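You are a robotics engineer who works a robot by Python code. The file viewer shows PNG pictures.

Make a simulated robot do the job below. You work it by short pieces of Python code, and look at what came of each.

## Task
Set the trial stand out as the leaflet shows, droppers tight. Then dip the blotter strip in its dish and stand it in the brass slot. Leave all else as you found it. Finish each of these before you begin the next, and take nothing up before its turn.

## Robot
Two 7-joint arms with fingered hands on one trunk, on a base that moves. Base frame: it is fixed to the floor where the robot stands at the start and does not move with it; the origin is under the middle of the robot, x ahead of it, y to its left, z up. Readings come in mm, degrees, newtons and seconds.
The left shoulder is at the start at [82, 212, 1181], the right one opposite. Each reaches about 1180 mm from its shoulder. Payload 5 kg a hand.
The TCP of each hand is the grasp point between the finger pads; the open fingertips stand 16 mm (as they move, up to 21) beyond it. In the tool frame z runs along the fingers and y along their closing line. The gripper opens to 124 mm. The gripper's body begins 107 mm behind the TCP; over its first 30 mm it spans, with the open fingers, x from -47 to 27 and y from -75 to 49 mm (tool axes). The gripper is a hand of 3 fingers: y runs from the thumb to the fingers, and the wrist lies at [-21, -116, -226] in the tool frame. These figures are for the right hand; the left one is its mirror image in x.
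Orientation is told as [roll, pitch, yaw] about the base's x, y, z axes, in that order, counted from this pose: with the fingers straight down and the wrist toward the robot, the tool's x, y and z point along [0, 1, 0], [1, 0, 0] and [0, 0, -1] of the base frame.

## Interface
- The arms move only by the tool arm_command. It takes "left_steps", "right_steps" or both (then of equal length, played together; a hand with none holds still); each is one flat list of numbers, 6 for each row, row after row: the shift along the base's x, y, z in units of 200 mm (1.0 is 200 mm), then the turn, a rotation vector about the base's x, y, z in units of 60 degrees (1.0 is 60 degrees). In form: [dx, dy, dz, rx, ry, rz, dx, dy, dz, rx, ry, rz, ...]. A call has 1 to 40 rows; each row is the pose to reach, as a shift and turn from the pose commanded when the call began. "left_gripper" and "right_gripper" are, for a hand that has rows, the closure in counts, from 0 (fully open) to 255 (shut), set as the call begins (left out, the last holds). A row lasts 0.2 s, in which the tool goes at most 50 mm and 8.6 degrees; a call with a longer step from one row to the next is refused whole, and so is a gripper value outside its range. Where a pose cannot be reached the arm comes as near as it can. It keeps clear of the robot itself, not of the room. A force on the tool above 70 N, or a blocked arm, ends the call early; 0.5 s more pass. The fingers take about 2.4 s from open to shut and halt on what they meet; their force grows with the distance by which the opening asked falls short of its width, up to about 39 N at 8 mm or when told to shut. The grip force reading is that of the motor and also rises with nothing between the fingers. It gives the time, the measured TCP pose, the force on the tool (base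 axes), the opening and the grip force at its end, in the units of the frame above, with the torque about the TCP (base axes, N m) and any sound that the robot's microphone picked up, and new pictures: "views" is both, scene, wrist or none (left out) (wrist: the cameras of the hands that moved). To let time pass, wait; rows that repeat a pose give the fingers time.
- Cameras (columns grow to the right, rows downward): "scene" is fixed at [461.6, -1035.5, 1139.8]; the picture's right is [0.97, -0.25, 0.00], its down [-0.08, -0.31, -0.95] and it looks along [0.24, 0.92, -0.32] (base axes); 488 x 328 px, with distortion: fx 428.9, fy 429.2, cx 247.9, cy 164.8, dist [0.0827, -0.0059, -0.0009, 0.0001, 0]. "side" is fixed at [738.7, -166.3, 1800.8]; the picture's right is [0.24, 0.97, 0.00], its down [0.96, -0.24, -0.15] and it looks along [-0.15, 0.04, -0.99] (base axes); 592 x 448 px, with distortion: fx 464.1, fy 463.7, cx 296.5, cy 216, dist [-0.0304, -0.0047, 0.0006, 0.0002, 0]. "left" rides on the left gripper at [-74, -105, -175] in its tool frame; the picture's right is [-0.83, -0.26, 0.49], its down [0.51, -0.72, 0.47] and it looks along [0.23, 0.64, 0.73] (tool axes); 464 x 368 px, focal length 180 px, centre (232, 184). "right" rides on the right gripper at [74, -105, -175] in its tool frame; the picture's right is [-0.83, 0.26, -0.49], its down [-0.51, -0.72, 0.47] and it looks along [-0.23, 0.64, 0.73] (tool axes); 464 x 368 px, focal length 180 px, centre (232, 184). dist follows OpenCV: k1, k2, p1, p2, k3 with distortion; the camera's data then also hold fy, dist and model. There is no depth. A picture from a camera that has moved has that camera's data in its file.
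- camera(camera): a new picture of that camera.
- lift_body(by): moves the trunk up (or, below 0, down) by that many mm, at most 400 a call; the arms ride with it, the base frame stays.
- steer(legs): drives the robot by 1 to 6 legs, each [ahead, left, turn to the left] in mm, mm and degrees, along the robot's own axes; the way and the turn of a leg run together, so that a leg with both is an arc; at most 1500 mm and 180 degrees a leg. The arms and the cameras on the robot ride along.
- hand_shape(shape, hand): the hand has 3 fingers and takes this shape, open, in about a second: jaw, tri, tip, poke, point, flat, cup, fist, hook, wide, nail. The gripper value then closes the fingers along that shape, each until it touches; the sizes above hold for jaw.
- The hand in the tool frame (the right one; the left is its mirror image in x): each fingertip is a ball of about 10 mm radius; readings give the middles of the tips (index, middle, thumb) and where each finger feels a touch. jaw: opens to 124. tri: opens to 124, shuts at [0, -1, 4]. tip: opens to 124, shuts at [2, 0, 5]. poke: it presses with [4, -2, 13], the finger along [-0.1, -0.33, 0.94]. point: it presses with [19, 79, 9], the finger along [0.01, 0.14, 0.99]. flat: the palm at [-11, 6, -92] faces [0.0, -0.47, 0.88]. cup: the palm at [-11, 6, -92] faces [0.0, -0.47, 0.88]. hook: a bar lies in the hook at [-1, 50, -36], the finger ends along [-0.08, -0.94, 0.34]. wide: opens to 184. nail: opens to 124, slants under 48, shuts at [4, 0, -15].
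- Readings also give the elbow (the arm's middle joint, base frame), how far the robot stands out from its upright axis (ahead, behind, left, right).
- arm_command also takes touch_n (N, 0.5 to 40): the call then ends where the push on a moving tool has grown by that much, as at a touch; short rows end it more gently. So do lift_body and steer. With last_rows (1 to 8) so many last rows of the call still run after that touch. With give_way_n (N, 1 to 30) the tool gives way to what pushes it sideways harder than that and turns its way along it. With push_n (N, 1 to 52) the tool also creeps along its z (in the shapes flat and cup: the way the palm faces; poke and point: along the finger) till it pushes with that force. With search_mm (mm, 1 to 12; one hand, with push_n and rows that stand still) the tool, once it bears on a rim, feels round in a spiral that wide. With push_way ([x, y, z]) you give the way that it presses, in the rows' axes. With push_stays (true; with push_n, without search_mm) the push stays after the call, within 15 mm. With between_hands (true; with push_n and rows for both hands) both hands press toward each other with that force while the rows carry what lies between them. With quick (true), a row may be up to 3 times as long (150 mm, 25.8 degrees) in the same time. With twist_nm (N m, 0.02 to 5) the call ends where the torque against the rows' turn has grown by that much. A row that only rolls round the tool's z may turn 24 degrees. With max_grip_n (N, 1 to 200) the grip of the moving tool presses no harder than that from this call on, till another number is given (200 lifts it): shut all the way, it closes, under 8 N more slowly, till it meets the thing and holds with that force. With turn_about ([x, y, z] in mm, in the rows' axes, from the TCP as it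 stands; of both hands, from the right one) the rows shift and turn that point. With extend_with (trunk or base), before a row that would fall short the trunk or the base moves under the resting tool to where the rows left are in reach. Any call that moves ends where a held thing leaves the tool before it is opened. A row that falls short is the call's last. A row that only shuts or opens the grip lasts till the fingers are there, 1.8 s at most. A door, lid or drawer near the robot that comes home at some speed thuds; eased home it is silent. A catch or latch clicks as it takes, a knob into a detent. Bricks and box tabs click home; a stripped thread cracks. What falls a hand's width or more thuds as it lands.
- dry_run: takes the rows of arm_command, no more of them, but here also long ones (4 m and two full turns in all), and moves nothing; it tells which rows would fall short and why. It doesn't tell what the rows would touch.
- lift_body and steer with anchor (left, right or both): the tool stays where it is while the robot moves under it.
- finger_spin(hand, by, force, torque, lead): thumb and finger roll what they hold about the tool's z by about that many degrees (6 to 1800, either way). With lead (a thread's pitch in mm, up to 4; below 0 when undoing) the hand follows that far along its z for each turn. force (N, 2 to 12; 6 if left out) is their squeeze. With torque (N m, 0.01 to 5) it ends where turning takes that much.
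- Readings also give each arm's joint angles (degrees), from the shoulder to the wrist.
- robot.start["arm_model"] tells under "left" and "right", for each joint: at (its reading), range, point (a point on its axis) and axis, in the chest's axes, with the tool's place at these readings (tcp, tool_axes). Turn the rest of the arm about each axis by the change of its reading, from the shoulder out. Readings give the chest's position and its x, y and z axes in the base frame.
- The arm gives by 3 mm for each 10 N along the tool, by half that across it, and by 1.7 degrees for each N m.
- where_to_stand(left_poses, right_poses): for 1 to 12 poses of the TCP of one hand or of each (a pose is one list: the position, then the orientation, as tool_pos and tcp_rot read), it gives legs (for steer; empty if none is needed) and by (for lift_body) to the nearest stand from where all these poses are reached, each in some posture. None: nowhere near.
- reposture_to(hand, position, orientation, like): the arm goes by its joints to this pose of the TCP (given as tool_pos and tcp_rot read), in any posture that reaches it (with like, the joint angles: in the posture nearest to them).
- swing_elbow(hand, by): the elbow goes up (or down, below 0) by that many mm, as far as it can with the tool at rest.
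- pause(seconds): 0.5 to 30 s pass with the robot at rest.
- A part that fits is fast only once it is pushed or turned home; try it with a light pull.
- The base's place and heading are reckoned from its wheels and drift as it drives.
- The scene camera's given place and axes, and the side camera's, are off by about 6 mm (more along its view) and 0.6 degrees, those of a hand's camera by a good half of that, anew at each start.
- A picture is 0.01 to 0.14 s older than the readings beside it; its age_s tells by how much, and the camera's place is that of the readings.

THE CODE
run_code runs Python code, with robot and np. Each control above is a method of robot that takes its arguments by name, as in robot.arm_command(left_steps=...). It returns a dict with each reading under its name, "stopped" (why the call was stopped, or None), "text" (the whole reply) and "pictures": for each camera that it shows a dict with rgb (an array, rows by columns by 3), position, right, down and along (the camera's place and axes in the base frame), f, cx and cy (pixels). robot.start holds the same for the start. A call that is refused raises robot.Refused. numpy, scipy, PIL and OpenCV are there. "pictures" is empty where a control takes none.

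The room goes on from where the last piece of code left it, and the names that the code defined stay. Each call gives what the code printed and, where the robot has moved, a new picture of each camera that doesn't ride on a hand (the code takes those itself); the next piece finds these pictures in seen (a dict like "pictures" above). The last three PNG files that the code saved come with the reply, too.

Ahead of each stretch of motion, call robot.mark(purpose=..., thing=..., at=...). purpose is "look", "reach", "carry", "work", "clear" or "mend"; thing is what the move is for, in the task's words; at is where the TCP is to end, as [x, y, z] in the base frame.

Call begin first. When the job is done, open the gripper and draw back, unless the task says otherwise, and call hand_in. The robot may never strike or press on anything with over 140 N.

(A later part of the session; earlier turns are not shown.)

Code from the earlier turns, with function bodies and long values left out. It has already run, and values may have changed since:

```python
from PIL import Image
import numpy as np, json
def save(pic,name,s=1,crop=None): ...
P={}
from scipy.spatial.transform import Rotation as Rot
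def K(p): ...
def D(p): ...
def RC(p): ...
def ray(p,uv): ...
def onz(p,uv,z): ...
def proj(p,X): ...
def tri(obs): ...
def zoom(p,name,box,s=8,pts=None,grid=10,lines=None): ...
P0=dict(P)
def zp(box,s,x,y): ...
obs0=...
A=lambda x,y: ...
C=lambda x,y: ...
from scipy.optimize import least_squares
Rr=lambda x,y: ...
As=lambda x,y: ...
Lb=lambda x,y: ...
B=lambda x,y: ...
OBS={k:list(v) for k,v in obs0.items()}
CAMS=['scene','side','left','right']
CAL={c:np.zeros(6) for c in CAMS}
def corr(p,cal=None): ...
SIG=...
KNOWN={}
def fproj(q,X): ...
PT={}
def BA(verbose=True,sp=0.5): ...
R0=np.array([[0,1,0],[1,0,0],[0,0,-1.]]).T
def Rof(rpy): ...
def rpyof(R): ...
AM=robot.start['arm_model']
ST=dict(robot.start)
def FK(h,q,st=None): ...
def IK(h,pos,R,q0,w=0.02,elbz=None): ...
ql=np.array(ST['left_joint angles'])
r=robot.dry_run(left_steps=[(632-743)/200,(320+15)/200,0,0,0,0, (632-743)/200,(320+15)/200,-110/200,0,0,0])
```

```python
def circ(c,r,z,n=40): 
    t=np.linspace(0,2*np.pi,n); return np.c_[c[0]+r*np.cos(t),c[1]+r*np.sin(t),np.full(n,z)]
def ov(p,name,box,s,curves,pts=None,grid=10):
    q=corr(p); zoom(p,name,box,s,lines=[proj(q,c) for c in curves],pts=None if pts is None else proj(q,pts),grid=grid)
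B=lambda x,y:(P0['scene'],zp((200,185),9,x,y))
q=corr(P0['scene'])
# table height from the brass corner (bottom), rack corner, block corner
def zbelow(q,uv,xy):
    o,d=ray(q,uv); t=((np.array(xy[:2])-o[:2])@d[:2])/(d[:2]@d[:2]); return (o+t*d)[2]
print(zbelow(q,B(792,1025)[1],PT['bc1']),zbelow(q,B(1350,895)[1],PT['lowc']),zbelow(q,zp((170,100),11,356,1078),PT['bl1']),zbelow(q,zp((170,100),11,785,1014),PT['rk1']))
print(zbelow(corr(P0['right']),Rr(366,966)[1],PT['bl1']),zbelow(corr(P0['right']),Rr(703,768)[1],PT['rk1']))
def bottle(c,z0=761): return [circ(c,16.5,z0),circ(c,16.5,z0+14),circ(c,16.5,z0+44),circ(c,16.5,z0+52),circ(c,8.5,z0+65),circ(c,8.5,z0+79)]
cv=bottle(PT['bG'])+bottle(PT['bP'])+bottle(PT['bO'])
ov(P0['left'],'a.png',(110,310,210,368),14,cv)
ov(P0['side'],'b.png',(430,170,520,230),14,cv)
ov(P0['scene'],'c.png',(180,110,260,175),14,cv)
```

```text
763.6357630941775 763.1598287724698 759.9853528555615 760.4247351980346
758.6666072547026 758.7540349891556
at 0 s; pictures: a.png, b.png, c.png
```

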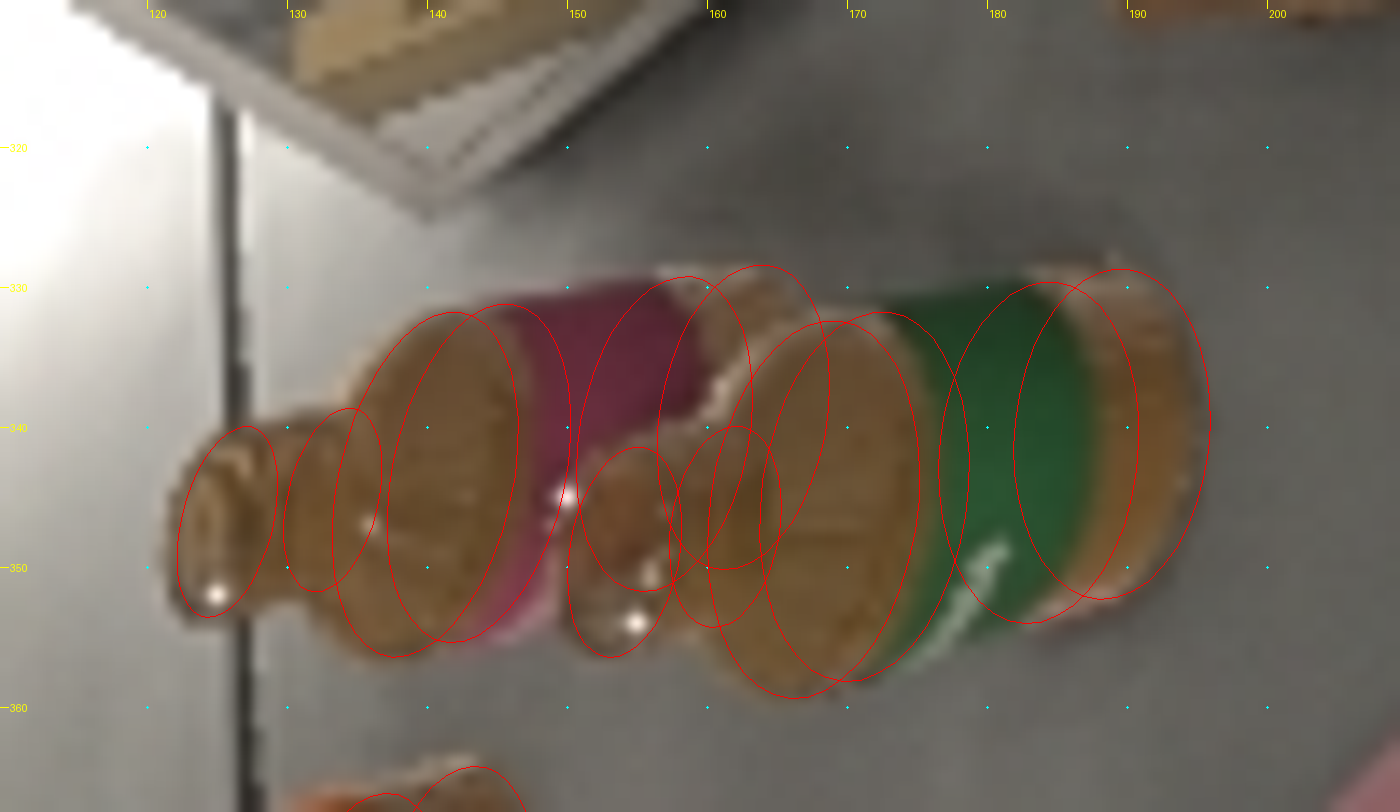

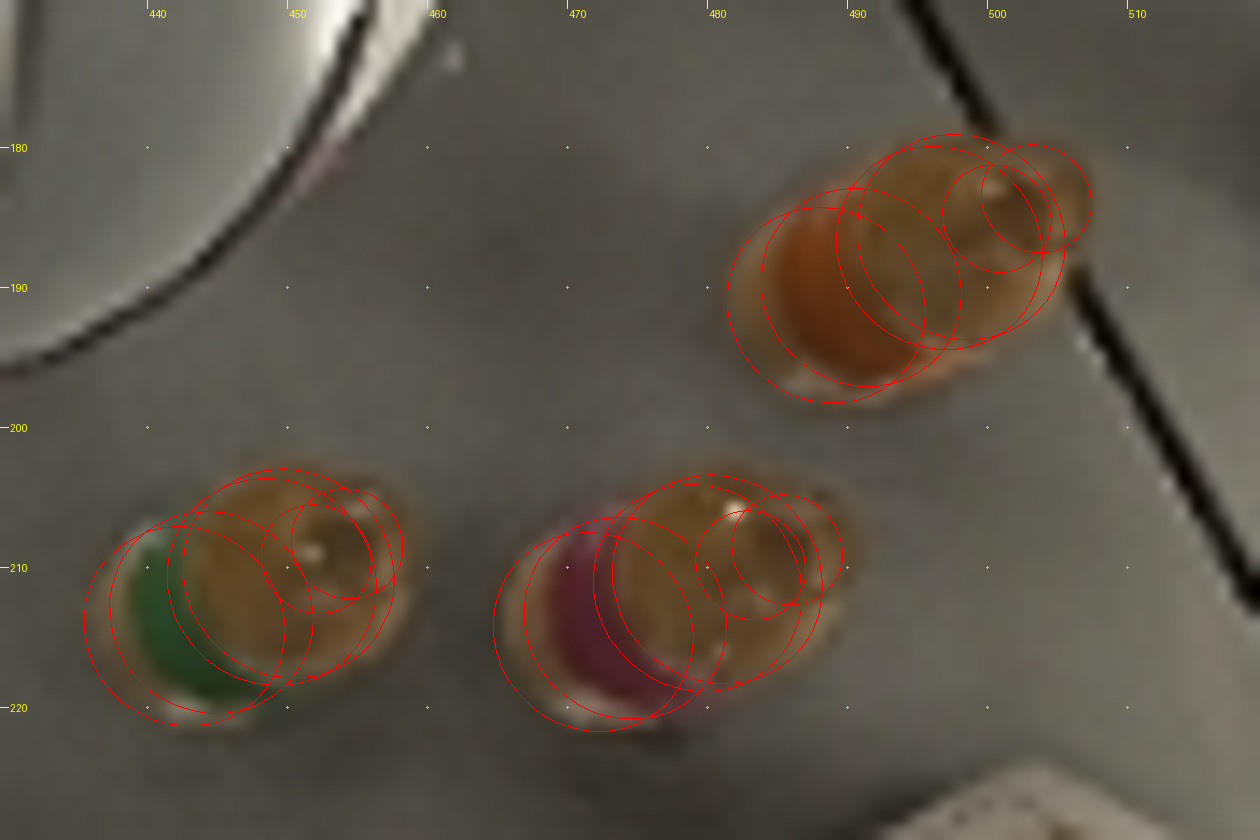

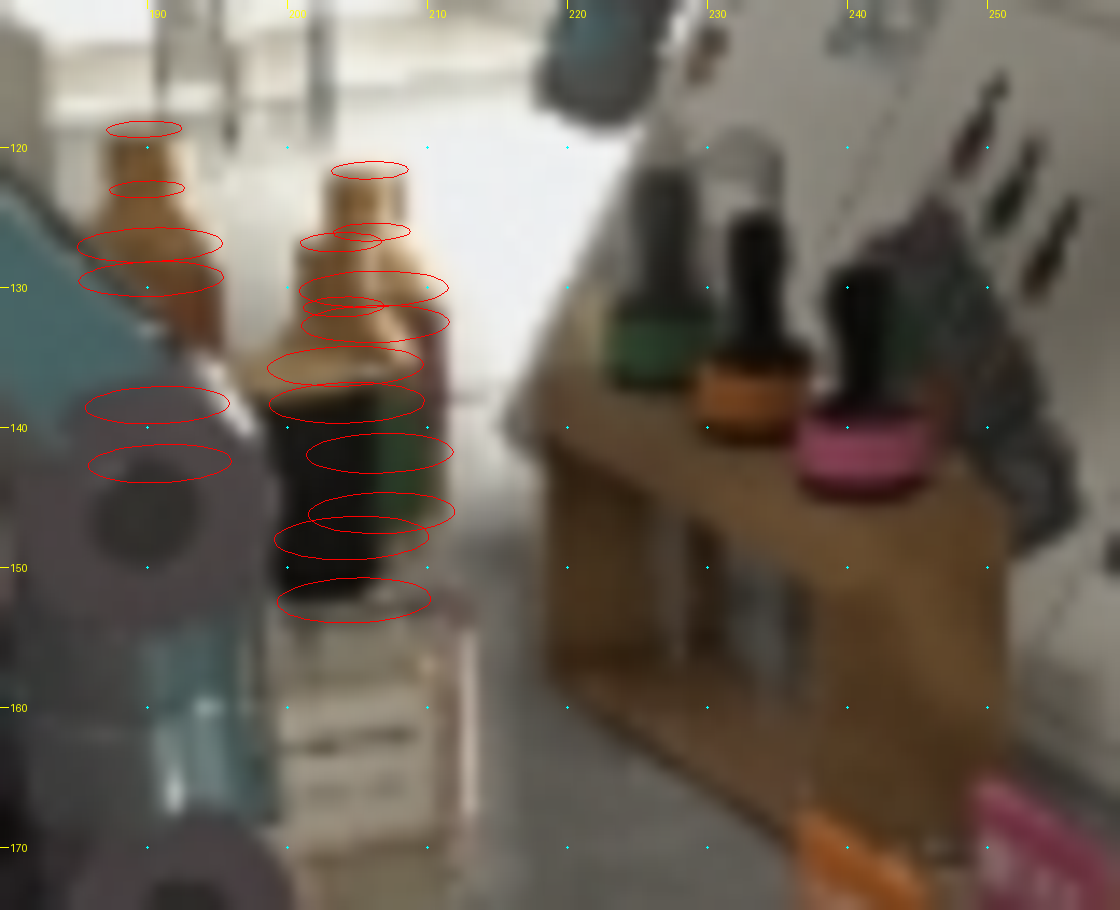

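```python
from scipy.spatial.transform import Slerp
from scipy.interpolate import PchipInterpolator
CMD={h:(np.array(ST[h+'_tool_pos'],float),Rof(ST[h+'_tcp_rot'])) for h in ['left','right']}
def meas(h,st=None):
    st=st or ST; return np.array(st[h+'_tool_pos'],float),Rof(st[h+'_tcp_rot'])
def upd(r):
    for k,v in r.items():
        if k not in('pictures','text'): ST[k]=v
    return r
def asR(o):
    o=np.array(o,float); return o if o.shape==(3,3) else Rof(o)
def plan(start,wps,v=42,w=7.5,blend=25,n=None,ease=True):
    """poses along a rounded polyline, eased at both ends"""
    ps=[start[0]]+[np.array(p,float) for p,_ in wps]; Rs=[start[1]]
    for _,o in wps: Rs.append(Rs[-1] if o is None else asR(o))
    rv=[Rot.from_matrix(Rs[i+1]@Rs[i].T).magnitude()*180/np.pi for i in range(len(wps))]
    L=np.array([max(np.linalg.norm(ps[i+1]-ps[i]),rv[i]*v/w,1e-3) for i in range(len(wps))]); S=np.r_[0,np.cumsum(L)]
    sl=Slerp(S,Rot.from_matrix(np.array(Rs))); ps=np.array(ps)
    def at(s):
        b=min(blend,s,S[-1]-s); ss=np.clip(s+np.linspace(-b,b,9),0,S[-1])
        return np.array([np.interp(ss,S,ps[:,k]).mean() for k in range(3)]), sl(ss).mean().as_matrix()
    if n is None: n=max(1,int(np.ceil(S[-1]/v))+(2 if ease and S[-1]>v*0.6 else 0))
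    vel=np.ones(n)
    if ease and n>=3:
        vel[0]=.5; vel[-1]=.35
        if n>=5: vel[1]=.85; vel[-2]=.7
    s=np.minimum(np.cumsum(vel)/vel.sum()*S[-1],S[-1])
    return [at(x) for x in s]
def rows(h,poses):
    p0,Ra=CMD[h]; out=[]
    for p,R in poses: out+=list((p-p0)/200)+list(np.degrees(Rot.from_matrix(R@Ra.T).as_rotvec())/60)
    return [float(x) for x in out]
def cnt(mm): return int(np.clip(round(255*(1-mm/124)),0,255))
def brief(r,hs):
    print('t',r.get('clock'),'stopped:',r['stopped'])
    for h in hs: print(' ',h,r[h+'_tool_pos'],r[h+'_tcp_rot'],'F',r[h+'_wrist_force'],'T',r[h+'_torque'],'gap',r[h+'_finger_gap'],'gf',r[h+'_finger_force'],'\n    tips',r[h+'_fingertips'],'q',r[h+'_joint angles'],'el',r[h+'_elbow'])
    keys=[k for k in r if k not in('text','pictures','stopped')]
    for ln in r['text'].split('\n'):
        if ln.split(':')[0] not in BASEKEYS: print('  |',ln)
BASEKEYS=set(robot.start.keys())
def run(poses,quiet=False,**kw):
    """poses: {hand: list of poses}"""
    n=max(len(v) for v in poses.values()); a={}
    for h,v in poses.items(): a[h+'_steps']=rows(h,list(v)+[v[-1]]*(n-len(v)))
    r=upd(robot.arm_command(**a,**kw))
    for h,v in poses.items():
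        m=meas(h)
        if r['stopped'] or any(k in kw for k in('push_n','give_way_n','twist_nm')) or np.linalg.norm(m[0]-v[-1][0])>6: CMD[h]=m
        else: CMD[h]=v[-1]
    if not quiet: brief(r,poses.keys())
    return r
def go(h,wps,grip=None,v=42,w=7.5,blend=25,n=None,hold=0,ease=True,**kw):
    ps=plan(CMD[h],wps,v,w,blend,n,ease); ps+= [ps[-1]]*hold
    if grip is not None: kw[h+'_gripper']=grip
    return run({h:ps},**kw)
def dry(h,wps,**kw):
    r=robot.dry_run(**{h+'_steps':rows(h,plan(CMD[h],wps,**kw))}); print(r['text']); return r
def cam(c):
    p=robot.camera(camera=c)['pictures'][c]; p['cam']=c; return p
dry('left',[([660,200,915],[0,0,6]),([632,319,885],[0,0,8]),([632,319,809],None),([632,319,920],None),([690,-300,920],[0,0,6]),([708,-424,880],None),([708,-424,812],None)])
robot.mark(purpose='reach',thing='orange bottle',at=[632,319,809])
r=go('left',[([655,230,912],[0,0,6]),([632,319,875],[0,0,6])],grip=cnt(58))
L1=cam('left'); S1=cam('side'); C1=cam('scene')
ov(L1,'a.png',(0,0,464,368),3,bottle(PT['bO'])+bottle(PT['bG'])+bottle(PT['bP']),grid=0)
```

```text
every row is in reach
left fingertips at the last pose, as now bent (base frame): [[780.0, -424.0, 808.0], [778.0, -400.0, 807.0], [637.0, -430.0, 810.0]]
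t 2.7 stopped: None
  left [632.1, 320.8, 875.0] [-0.4, 0.0, 6.1] F [-1.3, 0.2, 0.3] T [-0.03, -0.01, 0.01] gap 58.4 gf 0.0 
    tips [[-8.5, 40.1, 5.6], [15.0, 39.1, 4.9], [0.1, -40.0, 3.3]] q [46.4, 39.3, -4.1, 129.9, 31.4, -99.8, 31.5] el [209.3, 512.5, 834.2]
  | left joints allow a turn about the tool's z of: [230.0, -30.0]
at 3 s; pictures: scene, side, a.png
```

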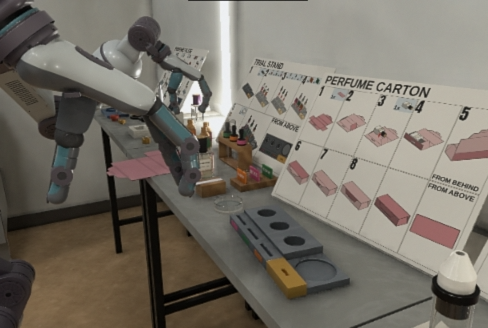

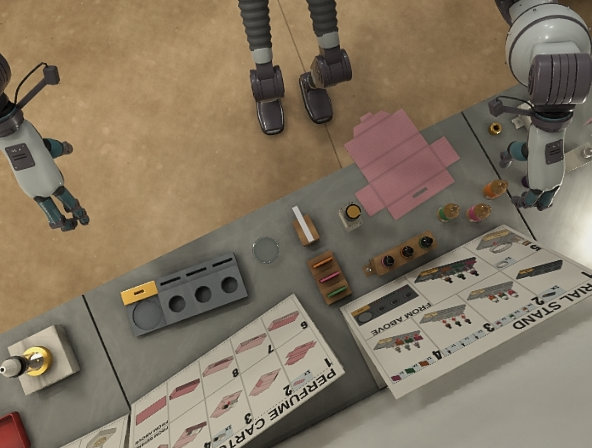

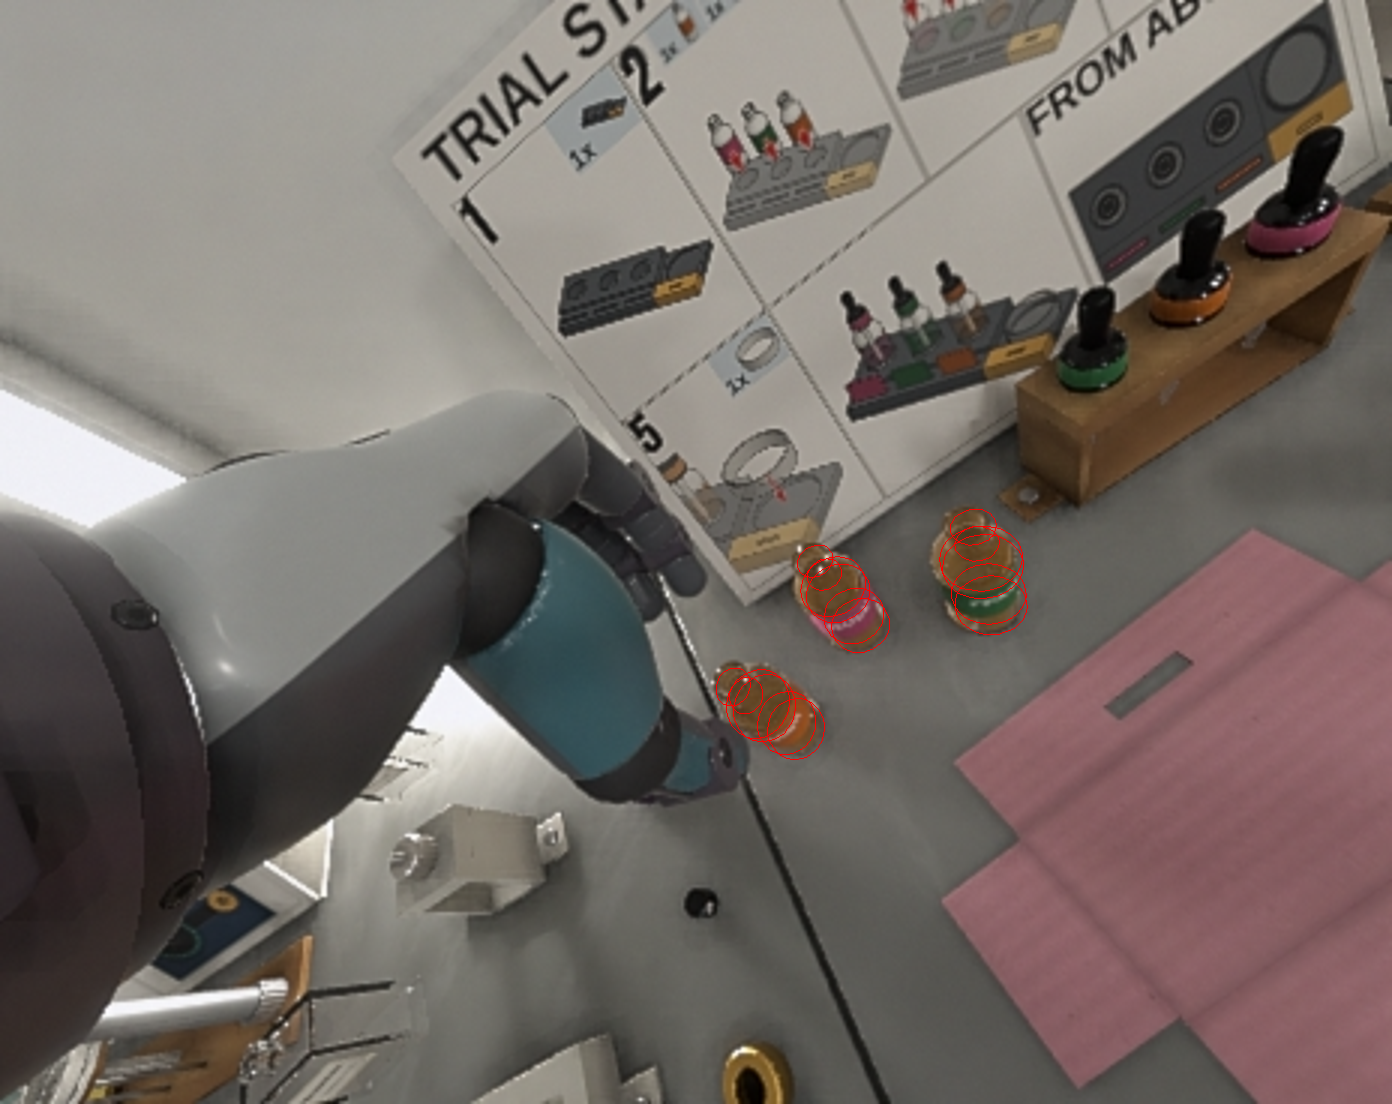

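```python
zoom(L1,'a.png',(225,155,355,265),11)
zoom(L1,'b.png',(320,30,464,185),9)
zoom(S1,'c.png',(335,185,465,290),11)
```

```text
at 3 s; pictures: a.png, b.png, c.png
```

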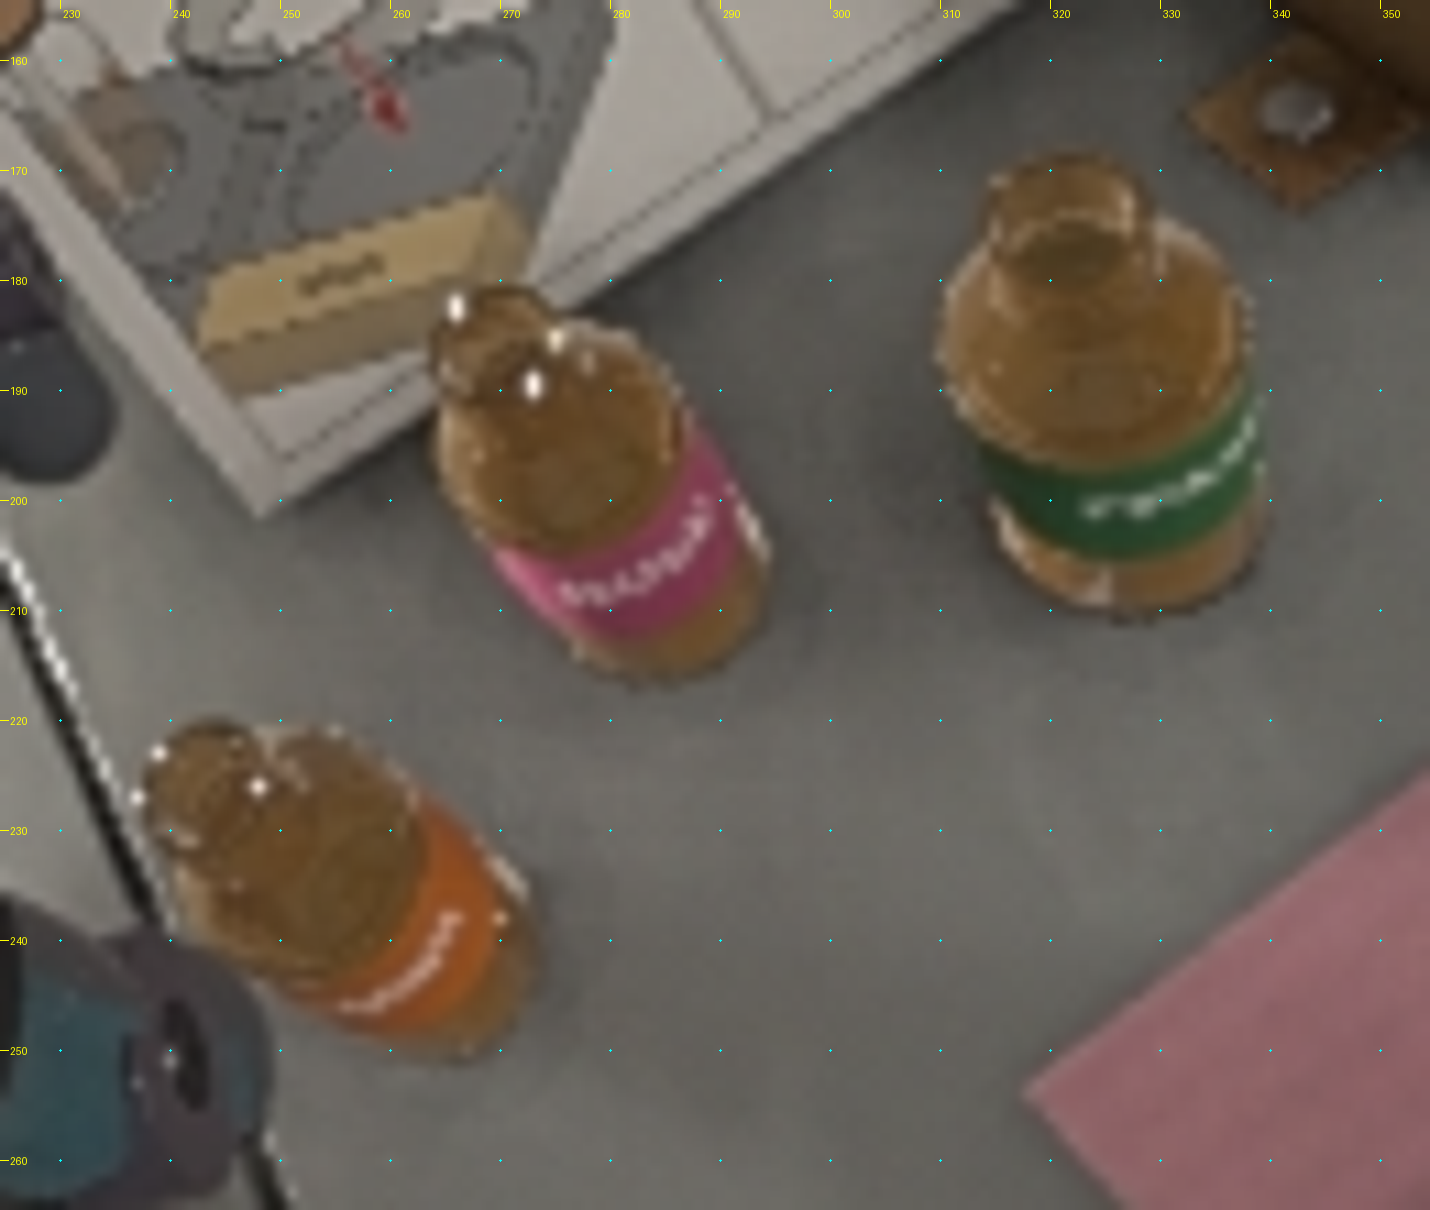

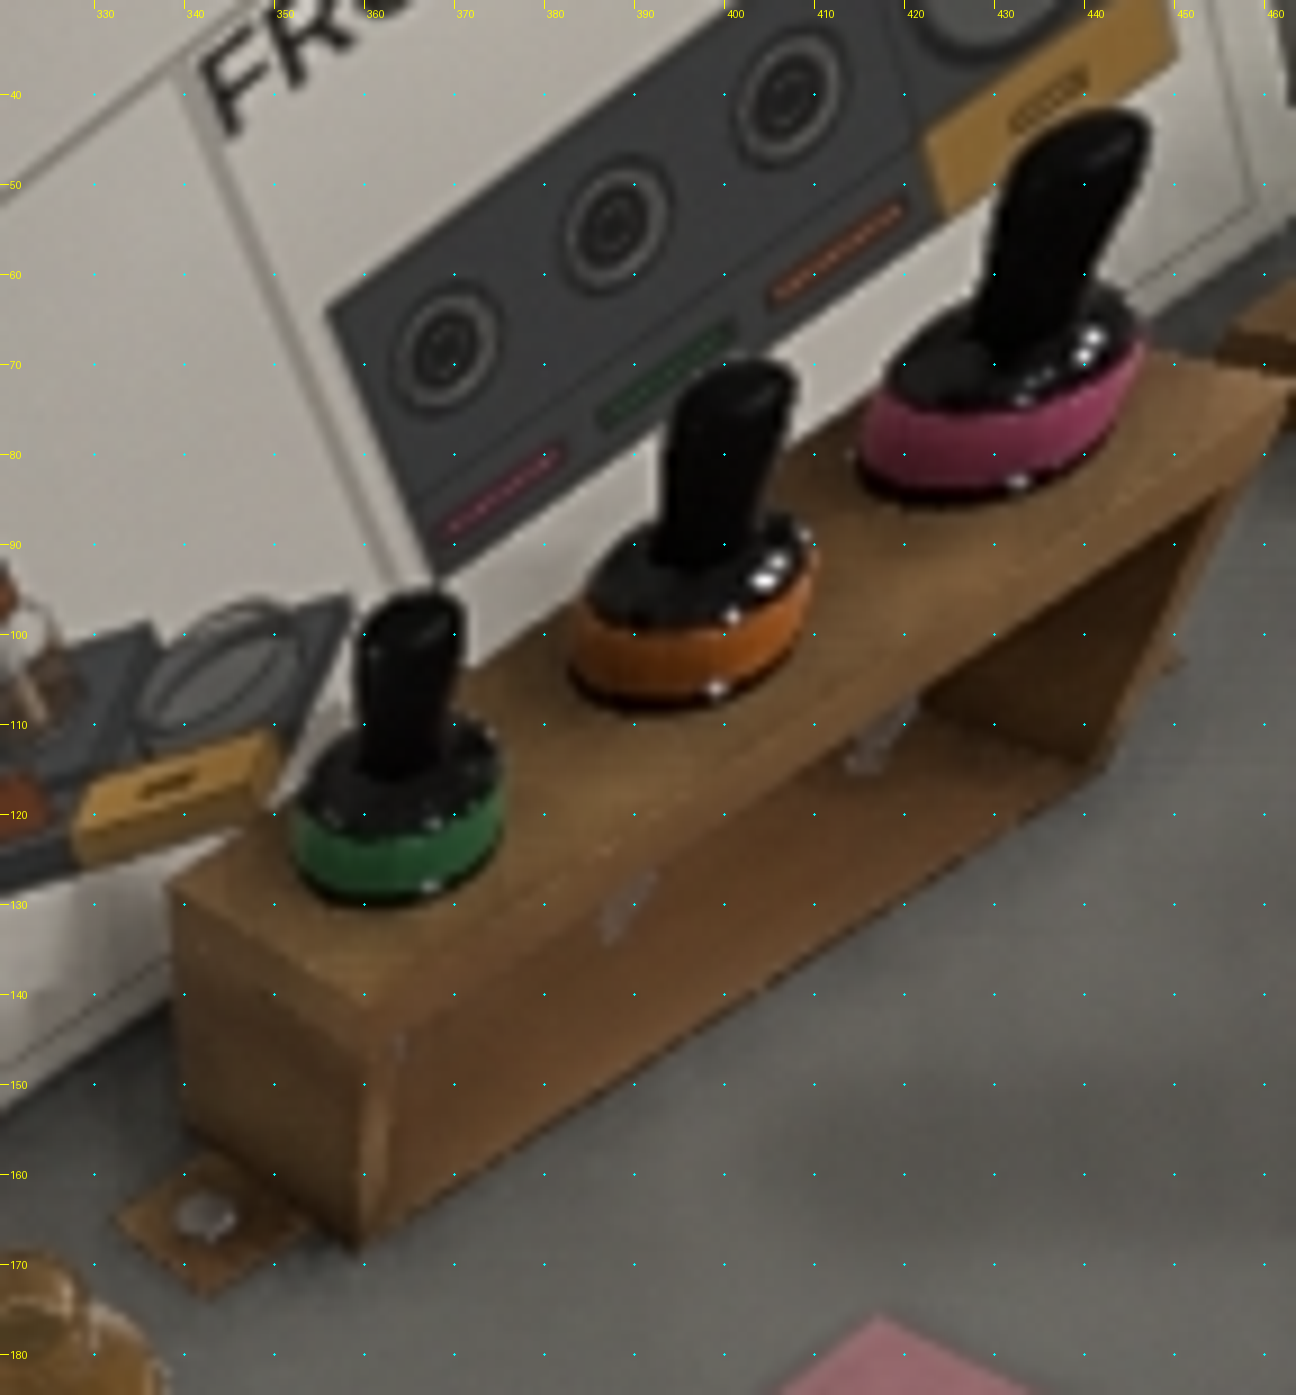

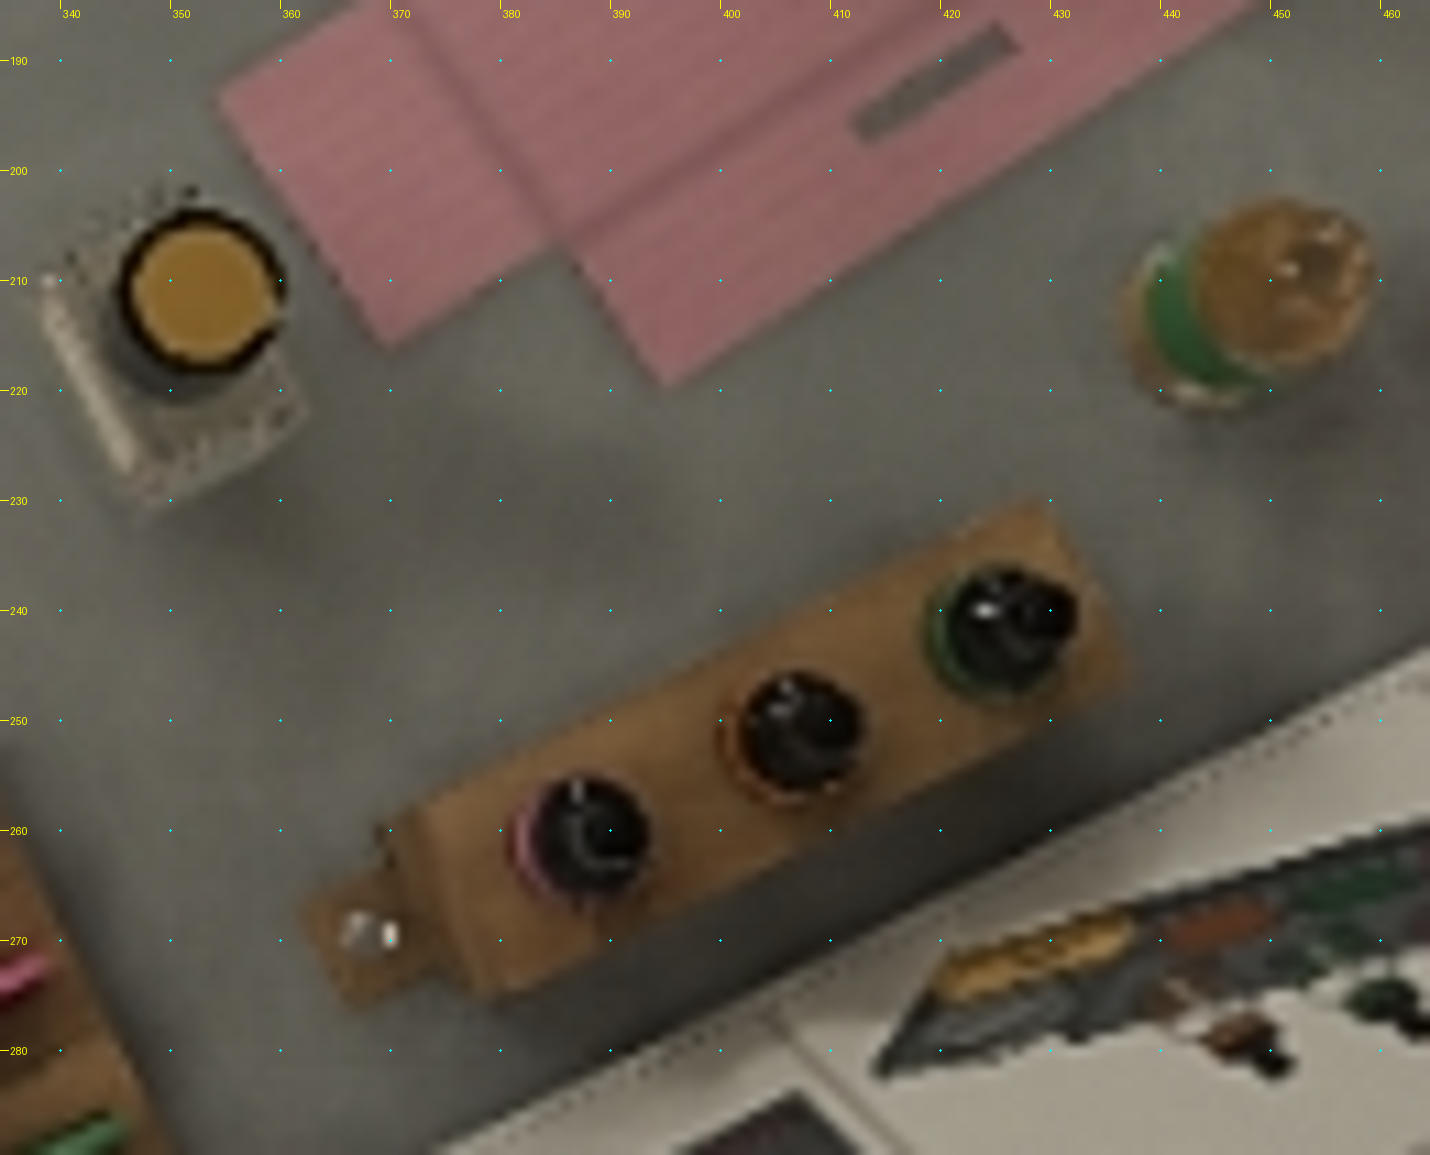

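```python
save(L1,'a.png',6,(200,0,464,200))
zoom(C1,'b.png',(150,60,290,190),10)
im=Image.fromarray(S1['rgb']).crop((330,210,592,410)).rotate(180).resize((262*6,200*6),Image.LANCZOS); im.save('c.png')
```

```text
at 3 s; pictures: a.png, b.png, c.png
```

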